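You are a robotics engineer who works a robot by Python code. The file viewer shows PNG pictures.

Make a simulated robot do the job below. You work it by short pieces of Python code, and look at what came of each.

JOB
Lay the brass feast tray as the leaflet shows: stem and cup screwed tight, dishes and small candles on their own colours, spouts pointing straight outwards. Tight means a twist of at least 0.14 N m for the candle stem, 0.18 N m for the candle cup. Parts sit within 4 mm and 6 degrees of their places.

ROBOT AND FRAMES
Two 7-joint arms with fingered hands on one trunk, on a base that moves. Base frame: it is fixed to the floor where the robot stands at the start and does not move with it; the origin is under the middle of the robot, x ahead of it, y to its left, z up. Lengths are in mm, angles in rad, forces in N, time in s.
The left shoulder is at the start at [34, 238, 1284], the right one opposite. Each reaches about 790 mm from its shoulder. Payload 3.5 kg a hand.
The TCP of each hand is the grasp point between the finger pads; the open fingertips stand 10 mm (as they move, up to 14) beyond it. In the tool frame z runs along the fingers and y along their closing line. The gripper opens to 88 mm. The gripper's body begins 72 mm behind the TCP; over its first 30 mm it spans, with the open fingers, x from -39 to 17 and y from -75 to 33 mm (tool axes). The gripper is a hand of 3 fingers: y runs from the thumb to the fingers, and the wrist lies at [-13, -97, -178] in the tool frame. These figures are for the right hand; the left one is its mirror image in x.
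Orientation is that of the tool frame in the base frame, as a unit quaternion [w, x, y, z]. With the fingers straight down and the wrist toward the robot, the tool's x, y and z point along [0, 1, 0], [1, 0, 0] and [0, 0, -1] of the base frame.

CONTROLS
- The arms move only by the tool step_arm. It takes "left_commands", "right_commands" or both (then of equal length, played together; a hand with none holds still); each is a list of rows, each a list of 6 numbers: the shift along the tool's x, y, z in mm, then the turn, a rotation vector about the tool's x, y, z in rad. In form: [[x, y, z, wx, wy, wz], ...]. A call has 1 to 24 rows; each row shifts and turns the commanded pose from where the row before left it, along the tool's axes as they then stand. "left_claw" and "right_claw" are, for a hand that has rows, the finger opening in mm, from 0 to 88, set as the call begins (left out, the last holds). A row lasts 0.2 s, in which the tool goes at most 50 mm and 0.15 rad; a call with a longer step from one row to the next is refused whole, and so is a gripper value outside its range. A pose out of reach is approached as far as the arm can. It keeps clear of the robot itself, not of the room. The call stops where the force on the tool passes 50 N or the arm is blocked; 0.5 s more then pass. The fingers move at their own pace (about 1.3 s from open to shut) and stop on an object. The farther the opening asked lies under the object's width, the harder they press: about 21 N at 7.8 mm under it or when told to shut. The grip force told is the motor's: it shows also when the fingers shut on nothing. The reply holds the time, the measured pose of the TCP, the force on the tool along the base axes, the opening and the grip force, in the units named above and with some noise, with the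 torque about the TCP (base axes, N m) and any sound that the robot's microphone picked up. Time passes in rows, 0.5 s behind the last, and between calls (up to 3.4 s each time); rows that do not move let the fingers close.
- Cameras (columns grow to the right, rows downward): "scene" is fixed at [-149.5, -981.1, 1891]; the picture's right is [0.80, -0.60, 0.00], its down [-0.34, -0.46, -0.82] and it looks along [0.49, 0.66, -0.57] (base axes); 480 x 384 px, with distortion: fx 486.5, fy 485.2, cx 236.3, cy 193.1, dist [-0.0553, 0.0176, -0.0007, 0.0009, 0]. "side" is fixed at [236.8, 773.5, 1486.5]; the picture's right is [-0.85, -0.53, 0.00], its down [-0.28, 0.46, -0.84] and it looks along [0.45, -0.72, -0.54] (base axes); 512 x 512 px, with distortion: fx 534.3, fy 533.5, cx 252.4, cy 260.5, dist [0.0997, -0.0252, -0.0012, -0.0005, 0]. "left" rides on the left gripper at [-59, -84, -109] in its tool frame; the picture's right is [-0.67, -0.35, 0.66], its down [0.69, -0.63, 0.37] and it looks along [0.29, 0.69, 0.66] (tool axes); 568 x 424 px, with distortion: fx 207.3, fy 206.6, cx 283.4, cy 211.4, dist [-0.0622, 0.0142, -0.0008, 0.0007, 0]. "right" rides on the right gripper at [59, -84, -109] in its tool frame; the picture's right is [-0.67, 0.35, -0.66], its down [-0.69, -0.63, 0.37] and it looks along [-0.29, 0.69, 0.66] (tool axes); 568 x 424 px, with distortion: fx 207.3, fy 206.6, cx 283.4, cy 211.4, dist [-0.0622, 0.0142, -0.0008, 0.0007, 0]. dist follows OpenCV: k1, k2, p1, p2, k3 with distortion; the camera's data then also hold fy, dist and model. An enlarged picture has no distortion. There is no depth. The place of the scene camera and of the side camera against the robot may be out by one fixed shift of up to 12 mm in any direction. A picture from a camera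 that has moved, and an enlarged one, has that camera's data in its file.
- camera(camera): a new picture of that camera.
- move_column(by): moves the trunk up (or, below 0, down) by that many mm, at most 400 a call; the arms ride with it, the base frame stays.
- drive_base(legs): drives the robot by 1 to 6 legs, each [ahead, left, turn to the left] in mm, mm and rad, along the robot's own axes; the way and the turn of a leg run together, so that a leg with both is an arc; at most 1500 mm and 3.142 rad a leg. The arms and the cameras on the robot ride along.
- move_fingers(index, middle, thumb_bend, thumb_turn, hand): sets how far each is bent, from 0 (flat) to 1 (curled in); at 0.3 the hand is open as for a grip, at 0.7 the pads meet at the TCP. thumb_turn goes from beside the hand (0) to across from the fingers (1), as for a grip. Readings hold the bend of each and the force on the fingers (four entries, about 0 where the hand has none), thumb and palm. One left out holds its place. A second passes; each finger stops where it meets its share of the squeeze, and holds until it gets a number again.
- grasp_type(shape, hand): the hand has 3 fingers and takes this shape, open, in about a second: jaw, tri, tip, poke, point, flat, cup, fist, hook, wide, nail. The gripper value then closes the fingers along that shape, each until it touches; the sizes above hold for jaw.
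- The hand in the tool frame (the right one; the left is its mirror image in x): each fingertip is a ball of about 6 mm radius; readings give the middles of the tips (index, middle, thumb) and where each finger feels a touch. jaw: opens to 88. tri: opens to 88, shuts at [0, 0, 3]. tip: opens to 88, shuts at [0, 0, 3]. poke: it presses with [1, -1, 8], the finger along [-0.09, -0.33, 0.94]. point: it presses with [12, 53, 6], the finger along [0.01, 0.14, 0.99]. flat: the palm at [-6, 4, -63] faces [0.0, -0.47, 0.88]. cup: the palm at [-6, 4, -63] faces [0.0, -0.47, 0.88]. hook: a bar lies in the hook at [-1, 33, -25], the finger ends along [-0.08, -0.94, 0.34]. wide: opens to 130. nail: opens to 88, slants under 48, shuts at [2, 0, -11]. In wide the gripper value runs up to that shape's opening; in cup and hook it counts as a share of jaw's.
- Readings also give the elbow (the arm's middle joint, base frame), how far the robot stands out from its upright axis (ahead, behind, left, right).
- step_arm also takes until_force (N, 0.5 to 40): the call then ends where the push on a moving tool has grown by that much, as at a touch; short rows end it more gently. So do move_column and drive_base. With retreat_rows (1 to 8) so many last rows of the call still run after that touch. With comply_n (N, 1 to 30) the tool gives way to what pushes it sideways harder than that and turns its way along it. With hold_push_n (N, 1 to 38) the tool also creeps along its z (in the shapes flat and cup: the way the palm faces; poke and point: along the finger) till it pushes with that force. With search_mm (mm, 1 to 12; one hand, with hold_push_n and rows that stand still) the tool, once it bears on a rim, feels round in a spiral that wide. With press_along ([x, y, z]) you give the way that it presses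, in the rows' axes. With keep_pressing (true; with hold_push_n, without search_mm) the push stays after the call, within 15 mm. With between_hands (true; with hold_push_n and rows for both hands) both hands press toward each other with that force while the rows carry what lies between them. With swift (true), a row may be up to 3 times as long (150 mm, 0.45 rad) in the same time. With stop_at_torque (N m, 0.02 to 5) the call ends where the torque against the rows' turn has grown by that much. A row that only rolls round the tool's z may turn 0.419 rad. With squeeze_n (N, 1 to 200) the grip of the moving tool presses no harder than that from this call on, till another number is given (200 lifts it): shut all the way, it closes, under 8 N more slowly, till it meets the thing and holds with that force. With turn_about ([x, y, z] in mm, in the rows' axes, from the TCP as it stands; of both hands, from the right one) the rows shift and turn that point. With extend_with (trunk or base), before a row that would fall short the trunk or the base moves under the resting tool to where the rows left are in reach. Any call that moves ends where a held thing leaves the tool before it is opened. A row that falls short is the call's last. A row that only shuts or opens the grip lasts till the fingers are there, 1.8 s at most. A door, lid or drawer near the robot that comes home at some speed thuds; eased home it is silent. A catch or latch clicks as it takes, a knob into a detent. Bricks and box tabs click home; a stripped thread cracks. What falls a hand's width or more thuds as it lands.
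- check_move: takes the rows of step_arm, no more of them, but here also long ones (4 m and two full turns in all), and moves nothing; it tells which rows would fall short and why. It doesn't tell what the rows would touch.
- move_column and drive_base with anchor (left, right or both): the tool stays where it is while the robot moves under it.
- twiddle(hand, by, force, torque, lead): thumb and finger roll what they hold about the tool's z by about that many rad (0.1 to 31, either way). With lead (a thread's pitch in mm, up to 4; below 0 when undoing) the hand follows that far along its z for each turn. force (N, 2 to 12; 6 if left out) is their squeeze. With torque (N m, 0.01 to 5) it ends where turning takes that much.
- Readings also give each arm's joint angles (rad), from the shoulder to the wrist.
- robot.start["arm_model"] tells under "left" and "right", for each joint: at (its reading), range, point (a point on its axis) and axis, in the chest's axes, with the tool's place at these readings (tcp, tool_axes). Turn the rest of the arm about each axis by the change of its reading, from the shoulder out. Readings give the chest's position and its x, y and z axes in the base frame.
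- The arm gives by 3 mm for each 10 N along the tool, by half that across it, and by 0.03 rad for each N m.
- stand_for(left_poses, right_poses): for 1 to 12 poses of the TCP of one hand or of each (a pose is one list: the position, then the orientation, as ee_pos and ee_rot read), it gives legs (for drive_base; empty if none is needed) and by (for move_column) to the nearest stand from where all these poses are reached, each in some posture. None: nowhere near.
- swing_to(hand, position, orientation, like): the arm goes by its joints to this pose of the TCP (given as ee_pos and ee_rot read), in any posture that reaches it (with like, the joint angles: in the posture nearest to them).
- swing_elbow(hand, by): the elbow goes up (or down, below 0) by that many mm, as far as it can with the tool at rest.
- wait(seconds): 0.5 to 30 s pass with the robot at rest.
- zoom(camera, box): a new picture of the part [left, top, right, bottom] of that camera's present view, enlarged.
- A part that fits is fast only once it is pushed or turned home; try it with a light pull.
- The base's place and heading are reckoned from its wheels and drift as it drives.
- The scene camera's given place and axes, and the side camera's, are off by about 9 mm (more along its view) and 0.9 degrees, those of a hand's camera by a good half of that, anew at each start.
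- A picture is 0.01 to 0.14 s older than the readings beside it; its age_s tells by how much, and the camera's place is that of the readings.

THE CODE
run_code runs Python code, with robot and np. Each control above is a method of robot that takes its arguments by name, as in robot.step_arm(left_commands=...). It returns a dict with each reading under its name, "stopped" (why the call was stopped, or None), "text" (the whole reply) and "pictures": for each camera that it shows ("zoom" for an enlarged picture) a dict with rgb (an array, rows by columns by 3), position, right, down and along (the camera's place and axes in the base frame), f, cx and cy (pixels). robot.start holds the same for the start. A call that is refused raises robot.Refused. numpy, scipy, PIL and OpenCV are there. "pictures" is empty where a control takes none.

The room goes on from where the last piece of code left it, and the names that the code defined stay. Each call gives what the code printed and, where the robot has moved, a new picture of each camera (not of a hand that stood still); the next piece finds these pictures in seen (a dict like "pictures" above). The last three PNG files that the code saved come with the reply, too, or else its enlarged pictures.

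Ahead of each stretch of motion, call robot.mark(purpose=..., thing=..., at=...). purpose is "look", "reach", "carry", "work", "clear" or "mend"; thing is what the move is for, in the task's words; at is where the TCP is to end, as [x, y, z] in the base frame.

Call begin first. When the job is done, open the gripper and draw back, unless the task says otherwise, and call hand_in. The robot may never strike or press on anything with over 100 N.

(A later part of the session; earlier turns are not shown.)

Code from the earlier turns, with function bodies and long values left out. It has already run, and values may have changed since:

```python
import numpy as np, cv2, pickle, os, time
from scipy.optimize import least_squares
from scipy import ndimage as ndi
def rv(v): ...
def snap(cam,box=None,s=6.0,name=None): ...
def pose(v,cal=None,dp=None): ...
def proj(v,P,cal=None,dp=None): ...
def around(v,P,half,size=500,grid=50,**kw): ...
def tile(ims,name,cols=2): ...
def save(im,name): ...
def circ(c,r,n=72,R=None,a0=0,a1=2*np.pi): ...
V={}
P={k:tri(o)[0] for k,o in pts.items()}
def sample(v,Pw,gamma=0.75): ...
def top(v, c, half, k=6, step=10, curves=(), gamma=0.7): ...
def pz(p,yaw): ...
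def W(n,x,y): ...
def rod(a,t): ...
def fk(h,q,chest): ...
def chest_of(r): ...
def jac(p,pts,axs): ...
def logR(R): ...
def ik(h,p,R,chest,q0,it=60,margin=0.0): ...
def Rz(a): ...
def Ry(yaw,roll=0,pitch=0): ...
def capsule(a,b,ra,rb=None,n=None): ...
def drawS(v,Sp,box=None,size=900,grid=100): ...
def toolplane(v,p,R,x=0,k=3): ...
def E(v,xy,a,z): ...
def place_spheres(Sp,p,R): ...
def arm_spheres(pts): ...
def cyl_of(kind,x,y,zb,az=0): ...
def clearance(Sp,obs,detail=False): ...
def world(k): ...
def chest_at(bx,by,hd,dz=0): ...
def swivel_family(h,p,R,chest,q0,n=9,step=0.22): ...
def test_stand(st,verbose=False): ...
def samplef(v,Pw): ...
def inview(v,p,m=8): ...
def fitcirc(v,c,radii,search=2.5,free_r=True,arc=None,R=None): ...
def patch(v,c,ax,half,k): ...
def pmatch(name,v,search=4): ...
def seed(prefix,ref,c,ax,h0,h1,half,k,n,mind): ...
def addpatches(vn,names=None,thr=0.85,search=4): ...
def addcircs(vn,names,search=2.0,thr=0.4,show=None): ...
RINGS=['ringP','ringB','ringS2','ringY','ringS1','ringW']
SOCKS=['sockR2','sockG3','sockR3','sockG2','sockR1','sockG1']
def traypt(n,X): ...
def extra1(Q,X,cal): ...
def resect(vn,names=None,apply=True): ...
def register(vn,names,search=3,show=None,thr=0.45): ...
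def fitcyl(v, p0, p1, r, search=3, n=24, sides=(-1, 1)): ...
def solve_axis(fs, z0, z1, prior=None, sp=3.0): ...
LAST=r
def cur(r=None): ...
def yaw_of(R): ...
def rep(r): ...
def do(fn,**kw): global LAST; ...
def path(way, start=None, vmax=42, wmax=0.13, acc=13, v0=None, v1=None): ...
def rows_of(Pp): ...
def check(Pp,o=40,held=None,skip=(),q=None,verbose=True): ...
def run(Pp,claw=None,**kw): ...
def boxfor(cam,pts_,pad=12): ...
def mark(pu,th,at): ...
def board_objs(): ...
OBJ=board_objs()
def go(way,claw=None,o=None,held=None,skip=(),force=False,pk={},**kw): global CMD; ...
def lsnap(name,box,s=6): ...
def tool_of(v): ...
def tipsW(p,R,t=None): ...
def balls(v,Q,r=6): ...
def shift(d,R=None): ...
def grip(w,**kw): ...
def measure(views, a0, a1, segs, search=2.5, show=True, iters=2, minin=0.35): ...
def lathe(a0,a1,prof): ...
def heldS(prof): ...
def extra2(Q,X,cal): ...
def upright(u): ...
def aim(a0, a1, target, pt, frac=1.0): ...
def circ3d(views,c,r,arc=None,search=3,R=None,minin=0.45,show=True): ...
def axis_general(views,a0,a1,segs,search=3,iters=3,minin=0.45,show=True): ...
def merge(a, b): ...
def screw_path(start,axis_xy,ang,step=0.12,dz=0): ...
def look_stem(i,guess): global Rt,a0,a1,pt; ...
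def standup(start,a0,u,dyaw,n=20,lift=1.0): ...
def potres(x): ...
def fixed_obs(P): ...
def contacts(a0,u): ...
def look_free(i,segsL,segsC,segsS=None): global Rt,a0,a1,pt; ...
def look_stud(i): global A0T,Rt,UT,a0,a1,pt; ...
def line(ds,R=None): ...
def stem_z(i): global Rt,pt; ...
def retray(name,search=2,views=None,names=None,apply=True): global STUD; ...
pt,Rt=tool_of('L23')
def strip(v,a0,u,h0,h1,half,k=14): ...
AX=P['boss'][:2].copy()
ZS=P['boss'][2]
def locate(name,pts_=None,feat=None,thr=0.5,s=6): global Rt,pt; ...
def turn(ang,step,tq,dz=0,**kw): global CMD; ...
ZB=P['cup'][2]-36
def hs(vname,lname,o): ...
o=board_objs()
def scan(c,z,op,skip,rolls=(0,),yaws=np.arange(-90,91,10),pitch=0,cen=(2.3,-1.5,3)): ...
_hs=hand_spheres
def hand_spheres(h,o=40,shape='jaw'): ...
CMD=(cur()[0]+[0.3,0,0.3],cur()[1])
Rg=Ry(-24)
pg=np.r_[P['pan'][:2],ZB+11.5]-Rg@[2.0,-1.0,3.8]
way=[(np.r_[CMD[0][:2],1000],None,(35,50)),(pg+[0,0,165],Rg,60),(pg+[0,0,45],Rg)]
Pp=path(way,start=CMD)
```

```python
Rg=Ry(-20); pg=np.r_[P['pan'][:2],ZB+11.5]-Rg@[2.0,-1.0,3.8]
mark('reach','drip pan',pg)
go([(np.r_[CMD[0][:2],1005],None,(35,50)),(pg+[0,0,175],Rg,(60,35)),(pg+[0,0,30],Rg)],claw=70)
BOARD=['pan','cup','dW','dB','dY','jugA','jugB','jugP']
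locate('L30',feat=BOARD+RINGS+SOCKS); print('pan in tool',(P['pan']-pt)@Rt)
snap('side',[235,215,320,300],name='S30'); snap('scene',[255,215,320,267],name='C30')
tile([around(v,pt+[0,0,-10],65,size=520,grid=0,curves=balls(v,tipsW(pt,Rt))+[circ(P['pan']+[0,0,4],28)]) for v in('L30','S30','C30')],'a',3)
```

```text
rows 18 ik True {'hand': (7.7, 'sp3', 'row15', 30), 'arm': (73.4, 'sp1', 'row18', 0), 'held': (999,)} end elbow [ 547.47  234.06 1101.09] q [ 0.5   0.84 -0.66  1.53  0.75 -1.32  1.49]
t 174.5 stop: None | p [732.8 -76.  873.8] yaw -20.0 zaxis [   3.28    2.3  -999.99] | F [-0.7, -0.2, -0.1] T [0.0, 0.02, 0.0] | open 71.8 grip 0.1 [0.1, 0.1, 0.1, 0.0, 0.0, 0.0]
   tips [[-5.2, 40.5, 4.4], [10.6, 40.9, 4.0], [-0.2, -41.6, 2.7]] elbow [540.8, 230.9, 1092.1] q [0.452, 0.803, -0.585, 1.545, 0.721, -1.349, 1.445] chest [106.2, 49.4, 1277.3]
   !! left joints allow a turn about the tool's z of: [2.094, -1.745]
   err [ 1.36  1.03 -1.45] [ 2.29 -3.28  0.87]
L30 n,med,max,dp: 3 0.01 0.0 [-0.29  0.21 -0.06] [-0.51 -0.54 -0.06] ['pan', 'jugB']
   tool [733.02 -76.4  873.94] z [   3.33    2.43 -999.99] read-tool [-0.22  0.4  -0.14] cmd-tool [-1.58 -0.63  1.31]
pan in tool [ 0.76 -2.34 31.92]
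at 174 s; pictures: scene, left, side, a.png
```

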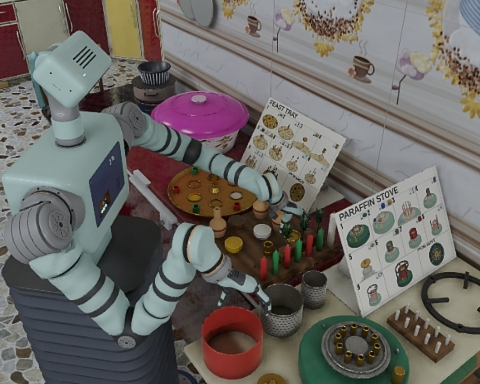

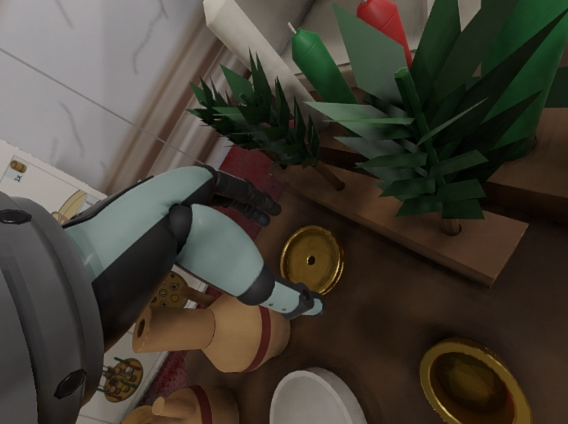

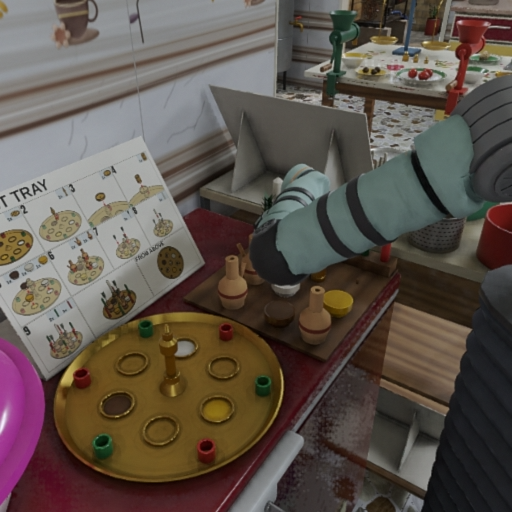

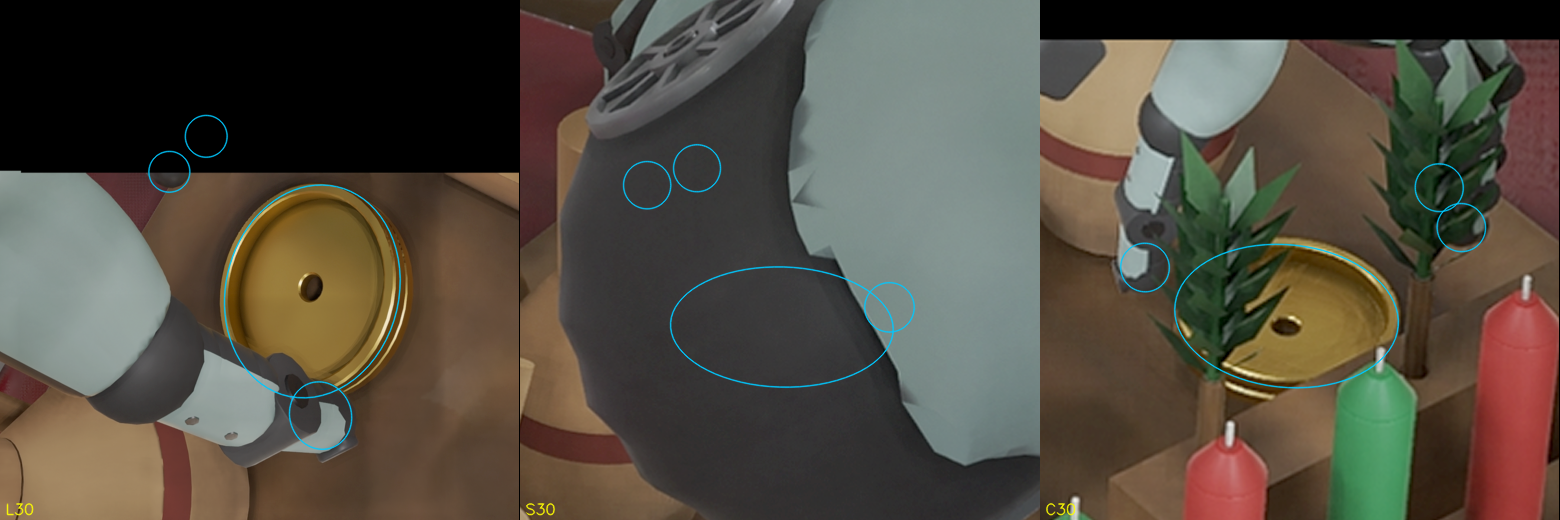

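```python
def to_tool(obj,cen): # commanded shift that puts obj at cen in the tool frame
    return np.array(obj,float)-(pt+Rt@np.array(cen,float))
mark('reach','drip pan',pg)
r=go([shift(to_tool(np.r_[P['pan'][:2],842.4],[2.0,-1.2,3.3]))],o=70,skip=('pan',),until_force=5)
if r and not r['stopped']: grip(0,squeeze_n=12)
locate('L31',feat=['jugB','dW','cup','pan'])
f=circ3d(['L31'],P['pan'],3.45,search=3); print('hole in tool',(f-pt)@Rt)
save(around('L31',pt,50,size=600,grid=0,curves=balls('L31',tipsW(pt,Rt))+[circ(P['pan']+[0,0,5.3],28)]),'a')
```

```text
rows 3 ik True {'hand': (9.3, 'sblock', 'row3', 30), 'arm': (54.7, 'sp1', 'row3', 0), 'held': (999,)} end elbow [ 532.45  226.27 1081.22] q [ 0.45  0.76 -0.62  1.46  0.66 -1.26  1.43]
t 176.0 stop: None | p [732.9 -78.1 845.6] yaw -20.0 zaxis [    1.64     1.15 -1000.  ] | F [0.6, -0.7, -0.5] T [-0.02, 0.03, 0.04] | open 71.8 grip 0.0 [0.0, 0.1, 0.1, 0.0, 0.0, 0.0]
   tips [[-5.2, 40.5, 4.4], [10.6, 40.9, 4.0], [-0.2, -41.6, 2.7]] elbow [533.5, 226.3, 1082.8] q [0.445, 0.763, -0.611, 1.463, 0.649, -1.262, 1.428] chest [106.2, 49.3, 1277.3]
   !! left joints allow a turn about the tool's z of: [0.698, -1.745]
   err [ 2.86 -0.36 -1.41] [ 1.15 -1.64  0.87]
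t 177.5 stop: None | p [732.9 -78.2 845.8] yaw -20.0 zaxis [   4.42    0.66 -999.99] | F [0.2, -0.8, 1.0] T [-0.02, 0.02, -0.01] | open 49.1 grip 12.7 [4.4, 3.2, 0.1, 0.0, 7.7, 0.1]
   tips [[-5.4, 28.9, 2.9], [10.3, 28.6, 3.0], [0.2, -33.1, 2.5]] elbow [533.5, 226.3, 1082.8] q [0.445, 0.763, -0.611, 1.463, 0.649, -1.262, 1.428] chest [106.2, 49.3, 1277.3]
    left_mean force: [-0.04, -0.34, 0.11]
    left_touch: [[-4.3, 24.1, 3.5], [8.7, 24.3, 3.8], [0.1, -27.3, 3.0]]
   !! left joints allow a turn about the tool's z of: [0.698, -1.745]
L31 n,med,max,dp: 1 0.01 0.0 [-0.96  0.24 -0.78] [0.01 0.72 0.2 ] ['pan']
   tool [732.39 -77.53 844.8 ] z [    2.07     0.21 -1000.  ] read-tool [ 0.51 -0.67  1.  ] cmd-tool [-2.35 -0.21  2.21]
   circ [np.float64(3.45)] [731.22 -74.89 842.03] [('L31', 0.0, 0.67)]
hole in tool [ 2.07 -2.    2.77]
at 177 s; pictures: scene, left, side, a.png
```

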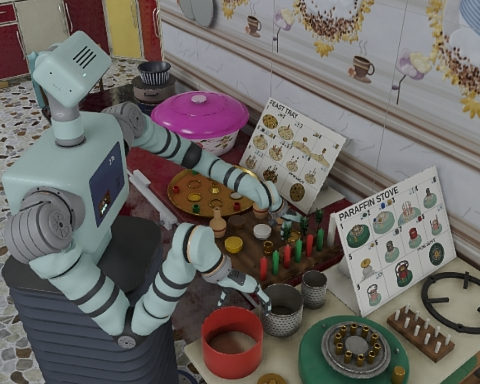

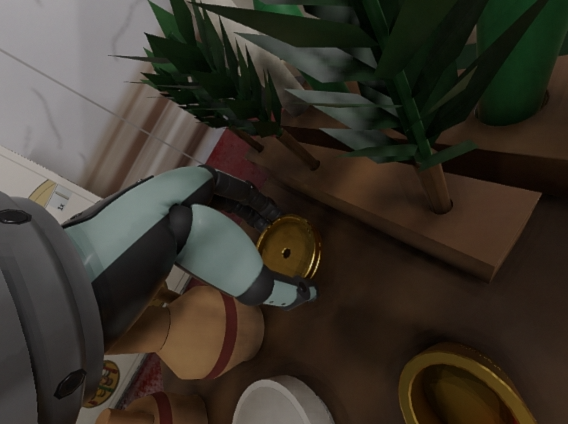

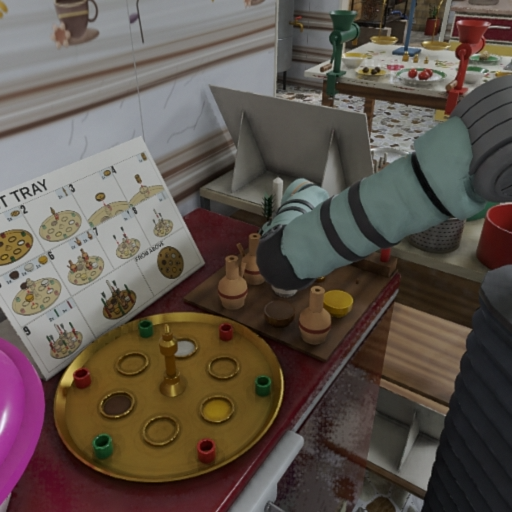

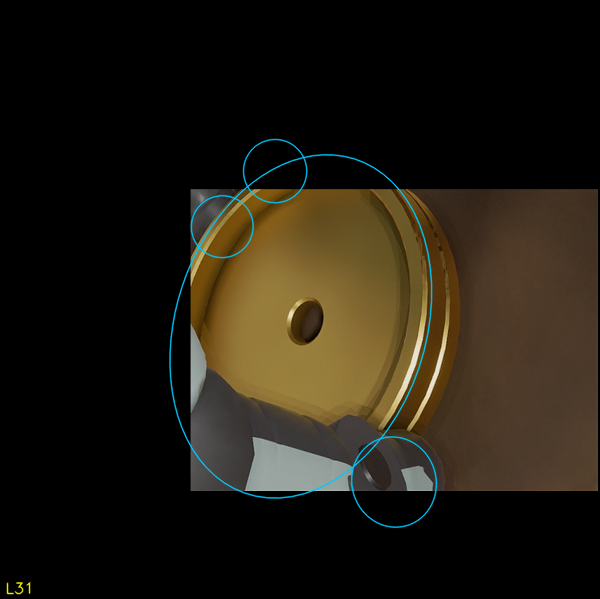

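```python
OBJ.pop('pan'); HT=np.array([2.1,-2.0,3.0])
a_=np.linspace(0,6.28,20); HS=np.vstack([np.c_[HT[0]+23*np.cos(a_),HT[1]+23*np.sin(a_),np.full(20,HT[2]),np.full(20,5)],[[HT[0],HT[1],HT[2]+4,8]]])
TOP=np.r_[AX,ZS+113.5]
Rg=Ry(10); ph=TOP+[0,0,17]-Rg@HT
mark('carry','drip pan',ph-[0,0,25])
go([(np.r_[CMD[0][:2],1000],CMD[1],(35,60)),(ph+[0,0,25],Rg,(60,20)),(ph,Rg)],o=52,held=HS)
locate('L32'); snap('side',[125,280,210,365],name='S32'); snap('scene',[175,128,255,192],name='C32')
h0=pt+Rt@HT
hole=circ3d(['L32','S32','C32'],h0,3.45,search=3); rim=circ3d(['L32','S32','C32'],h0+[0,0,5],28,search=3)
print('hole-stud',hole-TOP,'rim-hole',rim-hole)
tile([around(v,h0-[0,0,10],50,size=520,grid=0,curves=[circ(hole,3.45),circ(rim,28),circ(TOP,3),circ(TOP-[0,0,12.5],8)]) for v in('L32','S32','C32')],'a',3)
```

```text
rows 17 ik True {'hand': (10.4, 'sp3', 'row3', 29), 'arm': (54.7, 'sp1', 'row0', 0), 'held': (4.0, 'stem', 'row17', 20)} end elbow [ 370.66  488.06 1217.13] q [-0.88  1.11  0.54  2.08  0.98 -1.23  1.49]
t 181.3 stop: None | p [690.8 320.3 975.2] yaw 10.0 zaxis [   2.57    3.06 -999.99] | F [-0.8, 0.0, -1.5] T [0.01, 0.03, 0.05] | open 47.1 grip 11.7 [6.5, 5.1, 0.0, 0.0, 11.2, 0.1]
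   tips [[-5.9, 28.5, 3.1], [9.3, 28.7, 3.4], [-0.5, -31.9, 3.5]] elbow [370.8, 490.1, 1212.9] q [-0.878, 1.094, 0.55, 2.082, 0.976, -1.237, 1.484] chest [106.0, 50.7, 1277.0]
    left_touch: [[-4.5, 25.7, 3.3], [9.2, 25.2, 4.7], [-1.1, -27.8, 3.2]]
   !! left joints allow a turn about the tool's z of: [0.524, -1.047]
   err [ 1.78  0.41 -0.74] [ 3.06 -2.57 -0.38]
L32 n,med,max,dp: 11 0.11 0.2 [-0.73  0.63  0.38] [-0.47  0.06  0.51] ['ringP', 'ringS2', 'ringY', 'ringS1', 'ringW', 'sockG3', 'sockR1', 'sockG1']
   tool [689.89 321.31 974.59] z [   2.12    3.57 -999.99] read-tool [ 0.91 -1.01  0.61] cmd-tool [-0.87 -1.42  1.35]
   circ [np.float64(3.45)] [688.07 323.41 970.65] [('L32', 0.03, 0.64), ('S32', 0.01, 0.58), ('C32', 0.23, 0.69)]
   circ [np.int64(28)] [687.56 323.04 976.59] [('L32', 0.97, 0.37), ('S32', 0.95, 0.37), ('C32', 1.85, 0.32)]
hole-stud [ 1.39  1.8  14.71] rim-hole [-0.51 -0.37  5.94]
at 181 s; pictures: scene, left, side, a.png
```

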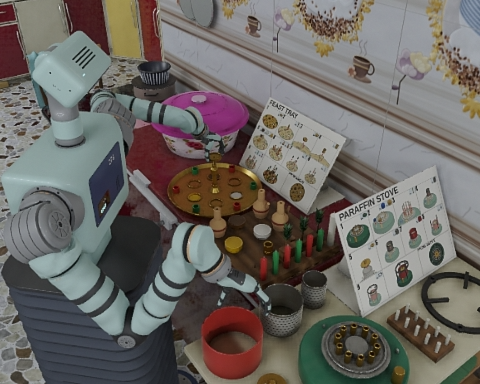

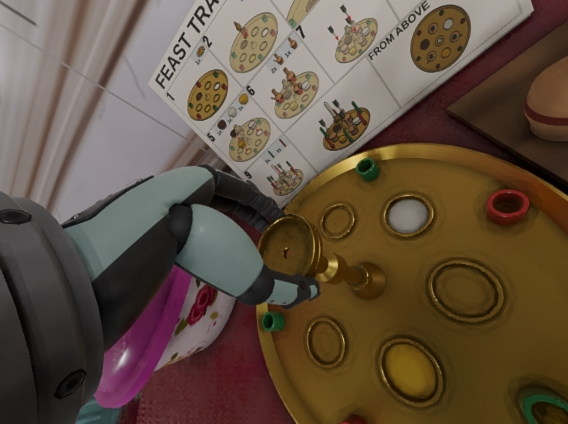

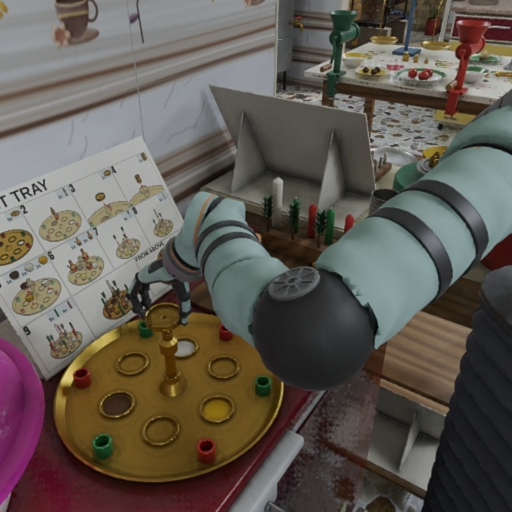

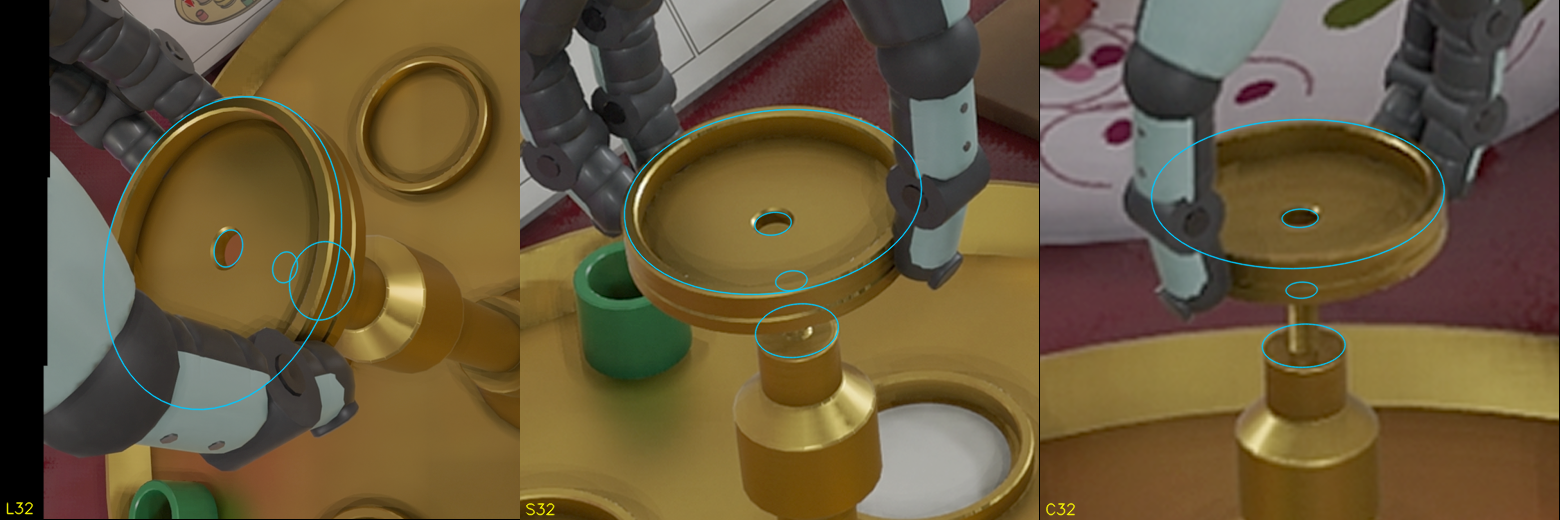

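```python
def frame(u):
    u=u/np.linalg.norm(u); e=np.cross([0,1,0],u); e/=np.linalg.norm(e); return np.c_[e,np.cross(u,e),u]
def fitbody(views,c,u,circs,widths=(2.5,1.5,0.8,0.6),prior_t=0.1,show=True):
    # circs: (r,h,arc) ; arc in degrees from the view direction (0 = far side, 180 = near side), None = all round
    c=np.array(c,float); u=np.array(u,float); x=np.r_[c,u[0]/u[2],u[1]/u[2]]; x0=x.copy()
    def pts(x,r,h,th): F=frame(np.array([x[3],x[4],1.])); return x[:3]+np.c_[r*np.cos(th),r*np.sin(th),h+0*th]@F.T
    for w_ in widths:
        E=[]
        for vn in views:
            v=V[vn]; C,Rc=pose(v); az=np.arctan2(x[1]-C[1],x[0]-C[0]); px=v.f/((x[:3]-C)@Rc[:,2])
            for ci,(r,h,arc) in enumerate(circs[vn] if isinstance(circs,dict) else circs):
                a=arc or (0,360); th=az+np.radians(np.linspace(a[0],a[1],max(12,int((a[1]-a[0])/4*min(1,r/12))),endpoint=False))
                q=proj(v,pts(x,r,h,th)); t=proj(v,pts(x,r,h,th+0.01))-q; t/=np.linalg.norm(t,axis=1)[:,None]; n=np.c_[t[:,1],-t[:,0]]
                W=max(2.0,w_*px); s=np.linspace(-W-3,W+3,int(4*(W+3))+1); g=0
                for dt in(-1,0,1):
                    U=(q[:,None]+s[None,:,None]*n[:,None]+dt*max(1,px*0.25)*t[:,None]).astype(np.float32); g=g+255*(cv2.remap(v.img,U[...,0],U[...,1],cv2.INTER_LINEAR).astype(np.float32)/255)**0.6/3
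                g=np.linalg.norm(ndi.gaussian_filter1d(g,max(1.6,0.25*px),axis=1,order=1),axis=2)*2
                gg=np.sqrt(g)*np.exp(-0.5*(s/W)**2*1.0)*(np.abs(s)<=W); m=gg.argmax(1); i=np.arange(len(th)); m=np.clip(m,1,len(s)-2)
                for _ in range(4): m=np.clip(m+(g[i,m+1]>g[i,m]).astype(int)-(g[i,m-1]>g[i,m]).astype(int),1,len(s)-2)
                d=0.5*(g[i,m-1]-g[i,m+1])/np.minimum(g[i,m-1]-2*g[i,m]+g[i,m+1],-1e-6); ok=(np.abs(s[m])<W)&(g[i,m]>1.0)
                E.append((v,r,h,th[ok],(q+(s[m]+0.5*np.clip(d,-1,1))[:,None]*n)[ok],n[ok],np.minimum(g[i,m],5)[ok]/5,max(0.5,0.1*px),len(th),px))
        def res(x): return np.concatenate([((proj(v,pts(x,r,h,th))-e)*n).sum(1)*w/sg for v,r,h,th,e,n,w,sg,_,_ in E]+[(x-x0)/np.array([5,5,5,prior_t,prior_t])])
        x=least_squares(res,x,x_scale=[1,1,1,.02,.02],loss='cauchy',f_scale=max(1.0,w_)).x
    u=np.array([x[3],x[4],1.]); u/=np.linalg.norm(u)
    if show: print('   body',x[:3],'tilt',u[:2]*1000,[(v.name,r,round(float((np.abs(((proj(v,pts(x,r,h,th))-e)*n).sum(1))<1.5*sg).sum()/N),2)) for v,r,h,th,e,n,w,sg,N,px in E])
    return x[:3],u
PANC=[(28.2,5.0,(-80,80)),(28.2,-3.3,(115,245)),(3.45,0,None)]
c0,u0=fitbody(['R0','S1','L0','L1','L2'],P['pan'],[0,0,1],PANC)
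hole,u=fitbody(['L32','S32','C32'],hole,[0,0,1],PANC)
print('hole-stud',hole-TOP,'tilt in tool',u@Rt*1000)
F=frame(u); tile([around(v,h0-[0,0,5],45,size=520,grid=0,curves=[circ(hole+u*h,r,R=F) for r,h,_ in PANC]) for v in('L32','S32','C32')]+[around(v,c0,45,size=520,grid=0,curves=[circ(c0+u0*h,r,R=frame(u0)) for r,h,_ in PANC]) for v in('R0','S1','L2')],'a',3)
```

```text
body [731.61 -74.79 842.04] tilt [112.78  -9.71] [('R0', 28.2, 0.38), ('R0', 28.2, 0.53), ('R0', 3.45, 0.4), ('S1', 28.2, 0.45), ('S1', 28.2, 0.31), ('S1', 3.45, 0.8), ('L0', 28.2, 0.3), ('L0', 28.2, 0.56), ('L0', 3.45, 0.48), ('L1', 28.2, 0.3), ('L1', 28.2, 0.84), ('L1', 3.45, 0.4), ('L2', 28.2, 0.2), ('L2', 28.2, 0.38), ('L2', 3.45, 0.44)]
   body [687.31 323.44 971.22] tilt [34.73 39.91] [('L32', 28.2, 0.28), ('L32', 28.2, 0.59), ('L32', 3.45, 0.36), ('S32', 28.2, 0.3), ('S32', 28.2, 0.88), ('S32', 3.45, 0.56), ('C32', 28.2, 0.4), ('C32', 28.2, 0.56), ('C32', 3.45, 0.8)]
hole-stud [ 0.63  1.84 15.28] tilt in tool [  36.42   43.84 -998.37]
at 181 s; pictures: a.png
```

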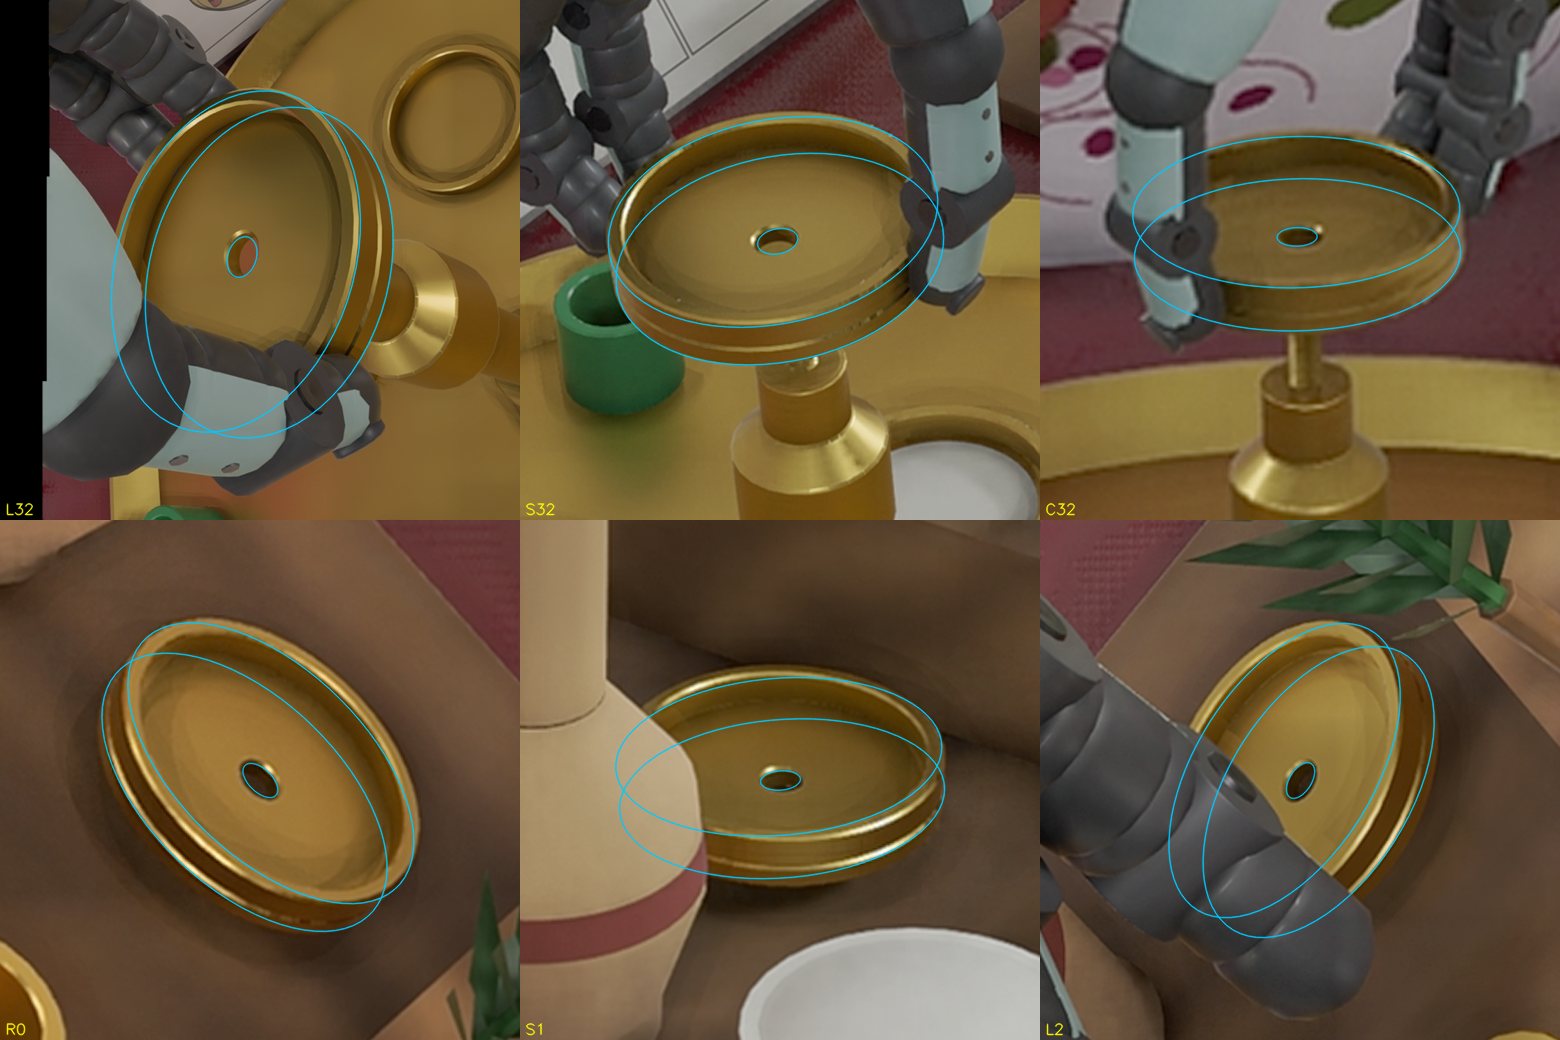

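```python
def edge_score(views,c,u,circs):
    F=frame(u); tot=[]
    for vn in views:
        v=V[vn]; C,Rc=pose(v); az=np.arctan2(c[1]-C[1],c[0]-C[0]); px=v.f/((c-C)@Rc[:,2])
        if not hasattr(v,'gx'):
            g=cv2.GaussianBlur(255*(v.img.astype(np.float32)/255)**0.6,(0,0),max(1.0,0.15*px)); v.gx=cv2.Sobel(g,cv2.CV_32F,1,0)/8; v.gy=cv2.Sobel(g,cv2.CV_32F,0,1)/8
        for r,h,arc in (circs[vn] if isinstance(circs,dict) else circs):
            a=arc or (0,360); th=az+np.radians(np.linspace(a[0],a[1],40)); f=lambda t: proj(v,c+np.c_[r*np.cos(t),r*np.sin(t),h+0*t]@F.T)
            q=f(th); t=f(th+0.01)-q; t/=np.linalg.norm(t,axis=1)[:,None]; U=q[None].astype(np.float32)
            g=cv2.remap(v.gx,U[...,0],U[...,1],cv2.INTER_LINEAR)[0]*t[:,1:]-cv2.remap(v.gy,U[...,0],U[...,1],cv2.INTER_LINEAR)[0]*t[:,:1]
            tot.append(np.sqrt(np.minimum(np.linalg.norm(g,axis=1),6)).mean())
    return np.mean(tot)
vs=['R0','S1','L0','L1','L2']; up=np.array([0,0,1.])
for arc,hs_ in(((-80,80),np.arange(3,7,.25)),((110,250),np.arange(-6,7,.25))):
    sc=sorted([(round(edge_score(vs,P['pan'],up,[(r,h,arc)]),2),r,h) for r in np.arange(24.5,29.5,.25) for h in hs_])[::-1]; print(arc,np.array(sc[:14]).tolist())
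```

```text
(-80, 80) [[2.31, 24.75, 6.25], [2.31, 24.75, 6.0], [2.31, 24.5, 6.5], [2.31, 24.5, 6.25], [2.31, 24.5, 6.0], [2.3, 28.25, 5.5], [2.3, 28.0, 5.75], [2.3, 28.0, 5.5], [2.3, 27.75, 6.0], [2.3, 27.75, 5.75], [2.3, 27.5, 6.0], [2.3, 27.5, 5.75], [2.3, 27.25, 6.25], [2.3, 27.25, 6.0]]
(110, 250) [[2.3, 28.0, 6.5], [2.3, 28.0, 6.25], [2.3, 27.75, 6.25], [2.3, 27.75, 5.75], [2.3, 27.5, 5.5], [2.3, 27.25, 5.5], [2.29, 28.0, 5.75], [2.29, 27.75, 6.0], [2.29, 27.75, 5.5], [2.29, 27.5, 5.75], [2.29, 27.5, 5.25], [2.29, 27.25, 5.25], [2.29, 27.25, 5.0], [2.29, 27.0, 4.75]]
at 181 s; pictures: none, as the robot has not moved
```

```python
PANC=[(28.0,5.7,None),(25.0,5.8,(-80,80)),(28.0,-3.6,(115,245)),(3.5,0,None)]
from scipy.optimize import minimize
def fit_multi(views,c,circs,tr=0.12,n=7,u0=(0,0)):
    f=lambda x: -edge_score(views,x[:3],np.array([x[3]/28,x[4]/28,1.]),circs)
    st=sorted([(f(np.r_[c,(u0[0]+a)*28,(u0[1]+b)*28]),(u0[0]+a)*28,(u0[1]+b)*28) for a in np.linspace(-tr,tr,n*2+1) for b in np.linspace(-tr,tr,n*2+1)])[:5]; out=[]
    for _,a,b in st:
        x0=np.r_[c,a,b]; o=minimize(f,x0,method='Nelder-Mead',options=dict(initial_simplex=np.vstack([x0,x0+0.4*np.eye(5)]),xatol=0.02,fatol=1e-4)); out.append((o.fun,o.x))
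    out.sort(key=lambda a:a[0]); print([(round(-a,3),np.round(x[:3],1).tolist(),np.round(x[3:]/28*1000).tolist()) for a,x in out[:3]])
    x=out[0][1]; u=np.array([x[3]/28,x[4]/28,1.]); return x[:3],u/np.linalg.norm(u)
c0,u0=fit_multi(vs,P['pan'],PANC)
hole,u=fit_multi(['L32','S32','C32'],np.array([688.07,323.41,970.65]),PANC)
print('hole-stud',hole-TOP,'tilt in tool',u@Rt*1000)
F=frame(u); tile([around(v,h0-[0,0,0],38,size=520,grid=0,curves=[circ(hole+u*h,r,R=F) for r,h,_ in PANC[::3]]) for v in('L32','S32','C32')],'a',3)
```

```text
[(np.float64(2.321), [731.3, -74.7, 842.2], [14.0, 11.0]), (np.float64(2.321), [731.3, -74.6, 842.2], [13.0, 11.0]), (np.float64(2.321), [731.3, -74.6, 842.1], [16.0, 9.0])]
[(np.float64(2.169), [687.8, 323.4, 971.1], [8.0, 37.0]), (np.float64(2.168), [687.8, 323.5, 971.0], [8.0, 34.0]), (np.float64(2.167), [687.9, 323.5, 970.8], [6.0, 33.0])]
hole-stud [ 1.09  1.78 15.13] tilt in tool [  38.7    16.71 -999.11]
at 181 s; pictures: a.png
```

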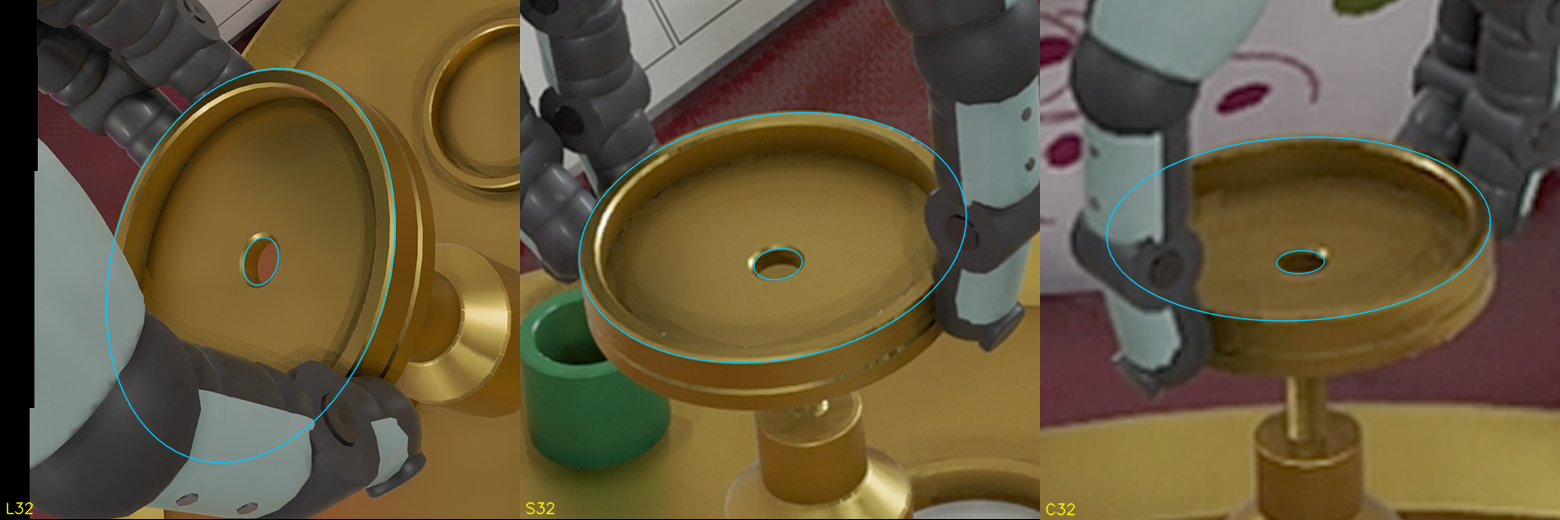

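```python
def lower(p1,R1,fast,slow,force,step=1.2,**kw):
    # go to (p1,R1), then straight down: 'fast' mm quickly, 'slow' mm in short rows, ending at a touch
    global CMD
    n=int(max(1,np.ceil(np.linalg.norm(p1-CMD[0])/5),np.ceil(np.linalg.norm(logR(CMD[1].T@R1))/0.03)))
    Pp=[(CMD[0]+(p1-CMD[0])*t,CMD[1]@rv(logR(CMD[1].T@R1)*t)) for t in np.linspace(0,1,n+1)]
    for d,s in((fast,3.0),(slow,step)):
        m=int(np.ceil(d/s)); z0=Pp[-1][0]
        Pp+=[(z0-[0,0,d*(i+1)/m],R1) for i in range(m)]
    before=cur()[0]-CMD[0]; r=run(Pp,until_force=force,**kw)
    CMD=(np.r_[p1[:2],cur()[0][2]-before[2]],R1) if r['stopped'] else Pp[-1]
    return r
u=np.array([0.003,0.030,1]); hole=np.array([687.87,323.44,970.95])
p1,R1=aim(hole,hole+u,TOP+[0,0,12.5],pt)
mark('carry','drip pan',p1-[0,0,21.5])
r=lower(p1,R1,15,10,3.5)
locate('L33'); snap('side',[125,290,210,375],name='S33'); snap('scene',[175,128,255,192],name='C33')
hole,u=fit_multi(['L33','S33','C33'],pt+Rt@[2.3,-1.5,3.6],PANC,tr=0.06,n=4); print('hole-stud',hole-TOP)
tile([around(v,hole,42,size=520,grid=0,curves=[circ(hole+u*h,r,R=frame(u)) for r,h,_ in PANC[::3]]) for v in('L33','S33','C33')],'a',3)
```

```text
t 185.3 stop: stopped in row 16 (left hand): the force on the tool changed by as much as was asked; the commanded pose now lies on the row's line, as far along as the tool got | p [687.9 318.9 949.3] yaw 10.1 zaxis [   9.04   26.36 -999.61] | F [0.3, -0.2, 1.2] T [-0.01, -0.01, -0.03] | open 46.7 grip 12.1 [6.6, 5.8, 0.0, 0.1, 11.9, 0.0]
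   tips [[-5.9, 28.5, 3.1], [11.0, 29.1, 3.5], [-0.5, -31.9, 3.5]] elbow [367.7, 481.1, 1195.5] q [-0.819, 1.066, 0.452, 2.058, 0.88, -1.236, 1.504] chest [105.6, 50.3, 1277.0]
    left_touch: [[-4.0, 24.3, 3.9], [9.4, 25.3, 3.6], [-0.1, -28.3, 2.6]]
   !! left joints allow a turn about the tool's z of: [0.698, -1.047]
   !! stopped in row 16 (left hand): the force on the tool changed by as much as was asked; the commanded pose now lies on the row's line, as far along as the tool got
   err [0.08 0.95 0.93] [-3.63 -6.07  1.05]
L33 n,med,max,dp: 11 0.07 0.2 [-0.57  0.46 -0.18] [-0.15  1.86 -0.7 ] ['ringP', 'ringS2', 'ringY', 'ringS1', 'ringW', 'sockG3', 'sockR1', 'sockG1']
   tool [688.15 318.38 949.75] z [   6.89   27.44 -999.6 ] read-tool [-0.25  0.52 -0.45] cmd-tool [-0.33 -0.43  0.29]
[(np.float64(2.074), [686.5, 320.8, 946.6], [-2.0, 12.0]), (np.float64(2.074), [686.5, 320.8, 946.6], [-1.0, 12.0]), (np.float64(2.067), [686.5, 320.8, 946.6], [4.0, 13.0])]
hole-stud [-0.2  -0.77 -9.33]
at 185 s; pictures: scene, left, side, a.png
```

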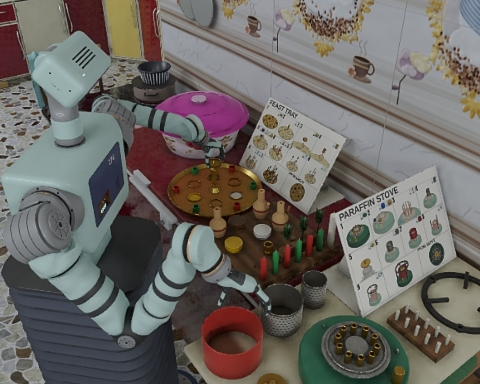

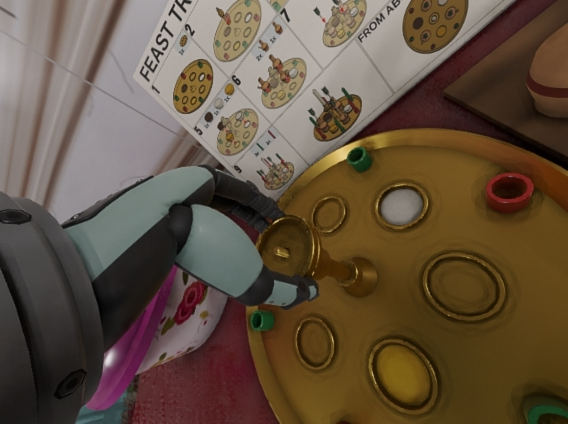

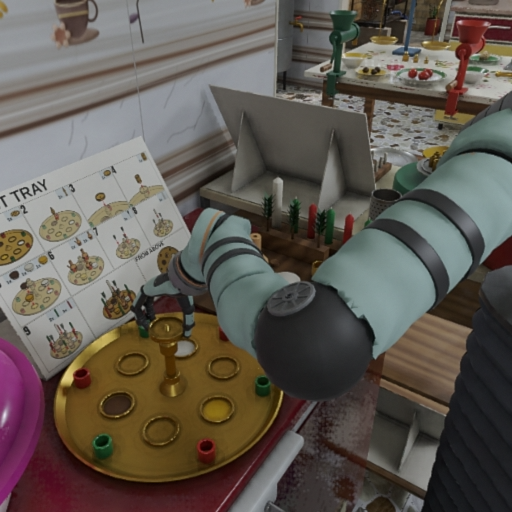

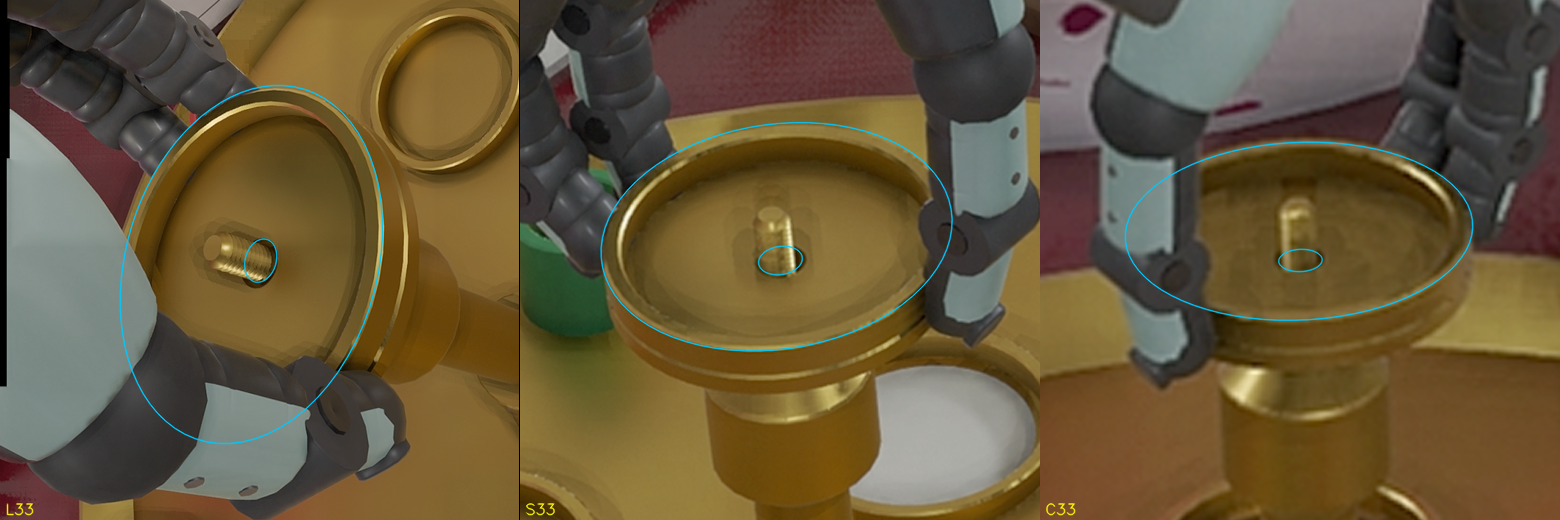

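```python
mark('clear','drip pan',[AX[0],AX[1],1005])
grip(72)
OBJ['pan']=[(AX[0],AX[1],28,935,952.5)]
go([shift([0,0,56],Ry(10))],o=72)
Rg=Ry(10); pg=np.r_[P['cup'][:2],ZB+26]-Rg@[2.3,-2.0,3]; ph=pg+[0,0,140]
c=chest_of(LAST); q0=np.array(LAST['left_joint angles'])
def check_swing(q0,q1,o,held=None):
    obs={**fixed_obs(P),**OBJ}; H=hand_spheres('left',o); w=[]; tr=[]
    for t in np.linspace(0,1,21):
        p,R,pt_,_=fk('left',q0+(q1-q0)*t,chest_of(LAST)); Sp=np.vstack([place_spheres(H,p,R),arm_spheres(pt_)]+([place_spheres(held,p,R)] if held is not None else []))
        d=clearance(Sp,obs,True); w.append((round(float(d[0])),d[1])); tr.append(p)
    return min(w),np.round(tr[::4]).tolist()
fam=swivel_family('left',ph,Rg,c,check(path([(ph,Rg)],start=CMD),50,verbose=False)[2],n=9)
fam.sort(key=lambda q:fk('left',q,c)[2][3][1])
for q in fam:
    el=fk('left',q,c)[2][3]
    _,w1,qa=check(path([(pg,Rg)],start=(ph,Rg)),48,skip=('cup',),q=q,verbose=False)
    Pc=path([(ph,Rg,50),(np.r_[AX,1020],Ry(90),30),(np.r_[AX,985],Ry(90))],start=(pg,Rg)); ok,w2,qb=check(Pc,26,skip=('cup',),q=qa,verbose=False)
    qq=qb; m=[]
    for p,R in screw_path(Pc[-1],AX,4.2): qq,ok=ik('left',p,R,c,qq); m.append(qq[5])
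    print(el,q,check_swing(q0,q,50)[0],w1['arm'],w2['arm'],'elbow at stud',fk('left',qb,c)[2][3],'max q6 %.2f'%max(m))
```

```text
t 186.5 stop: None | p [687.8 319.1 949. ] yaw 10.1 zaxis [   9.04   26.36 -999.61] | F [0.4, 0.0, -0.8] T [0.0, 0.0, 0.01] | open 73.6 grip 0.1 [0.1, 0.0, 0.0, 0.0, 0.0, 0.0]
   tips [[-5.9, 41.3, 4.3], [9.7, 40.6, 4.1], [0.3, -42.5, 3.0]] elbow [367.7, 481.1, 1195.5] q [-0.819, 1.066, 0.45, 2.058, 0.878, -1.236, 1.504] chest [105.7, 50.5, 1277.0]
    left_mean force: [0.2, -0.23, 0.39]
   !! left joints allow a turn about the tool's z of: [0.698, -1.047]
rows 5 ik True {'hand': (6.7, 'pan', 'row1', 20), 'arm': (144.3, 'pan', 'row0', 0), 'held': (999,)} end elbow [ 369.78  492.06 1229.45] q [-0.92  1.13  0.65  2.12  1.08 -1.3   1.5 ]
t 187.9 stop: None | p [ 689.2  318.5 1004.5] yaw 10.0 zaxis [   -1.53     1.29 -1000.  ] | F [0.0, 0.6, 0.9] T [-0.02, 0.01, 0.01] | open 73.8 grip 0.1 [0.0, 0.0, 0.0, 0.0, 0.0, 0.0]
   tips [[-5.9, 41.3, 4.3], [10.8, 42.0, 3.5], [0.3, -42.5, 3.0]] elbow [365.2, 485.8, 1212.0] q [-0.883, 1.075, 0.663, 2.128, 1.094, -1.347, 1.452] chest [105.8, 50.6, 1276.9]
   !! left joints allow a turn about the tool's z of: [5.061, -1.047]
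   err [ 1.38  0.55 -1.54] [ 1.29  1.53 -0.38]
[ 554.05   54.   1427.13] [ 2.03  0.76 -2.51  1.99  1.49 -1.13  2.95] (19, 'c1') (87.7, 'c1', 'row7', 0) (87.7, 'c1', 'row0', 0) elbow at stud [ 533.05  369.2  1369.7 ] max q6 1.71
[ 570.09   74.53 1412.54] [ 1.95  0.84 -2.41  2.    1.49 -1.25  2.94] (16, 'c1') (87.7, 'c1', 'row7', 0) (87.7, 'c1', 'row0', 0) elbow at stud [ 533.05  369.2  1369.7 ] max q6 1.71
[ 590.48  105.1  1383.88] [ 1.82  0.95 -2.21  2.    1.5  -1.45  2.93] (18, 'sp1') (87.7, 'c1', 'row7', 0) (87.7, 'c1', 'row0', 0) elbow at stud [ 533.05  369.2  1369.7 ] max q6 1.71
[ 603.8   130.89 1351.91] [ 1.66  1.03 -2.    2.01  1.51 -1.63  2.91] (20, 'sp1') (87.7, 'c1', 'row7', 0) (87.7, 'c1', 'row0', 0) elbow at stud [ 533.05  369.2  1369.7 ] max q6 1.71
[ 611.1   151.98 1318.23] [ 1.49  1.08 -1.78  2.01  1.51 -1.79  2.9 ] (19, 'sp1') (87.7, 'c1', 'row7', 0) (87.7, 'c1', 'row0', 0) elbow at stud [ 533.05  369.2  1369.7 ] max q6 1.71
[ 613.26  168.95 1283.26] [ 1.31  1.09 -1.56  2.01  1.52 -1.95  2.89] (20, 'jugA') (87.7, 'c1', 'row7', 0) (87.7, 'c1', 'row0', 0) elbow at stud [ 533.05  369.2  1369.7 ] max q6 1.71
[ 610.6   182.19 1246.61] [ 1.13  1.07 -1.33  2.01  1.53 -2.11  2.89] (19, 'jugA') (87.7, 'c1', 'row7', 0) (87.7, 'c1', 'row0', 0) elbow at stud [ 533.05  369.2  1369.7 ] max q6 1.71
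[ 539.    187.34 1085.  ] [ 0.56  0.68 -0.54  1.99  1.48 -2.81  2.8 ] (-1, 'pan') (72.6, 'jugP', 'row7', 6) (72.6, 'jugP', 'row0', 6) elbow at stud [ 533.05  369.2  1369.7 ] max q6 1.71
[ 602.69  191.61 1207.71] [ 0.96  1.02 -1.11  2.01  1.53 -2.28  2.88] (17, 'pan') (87.7, 'c1', 'row7', 0) (87.7, 'c1', 'row0', 0) elbow at stud [ 533.05  369.2  1369.7 ] max q6 1.71
[ 566.73  195.2  1123.65] [ 0.67  0.82 -0.71  2.    1.52 -2.65  2.84] (7, 'pan') (79.0, 'jugP', 'row7', 6) (79.0, 'jugP', 'row0', 6) elbow at stud [ 533.05  369.2  1369.7 ] max q6 1.71
[ 588.52  196.41 1166.42] [ 0.8   0.94 -0.9   2.    1.53 -2.46  2.86] (12, 'pan') (87.7, 'c1', 'row7', 0) (87.7, 'c1', 'row0', 0) elbow at stud [ 533.05  369.2  1369.7 ] max q6 1.71
at 188 s; pictures: scene, left, side
```

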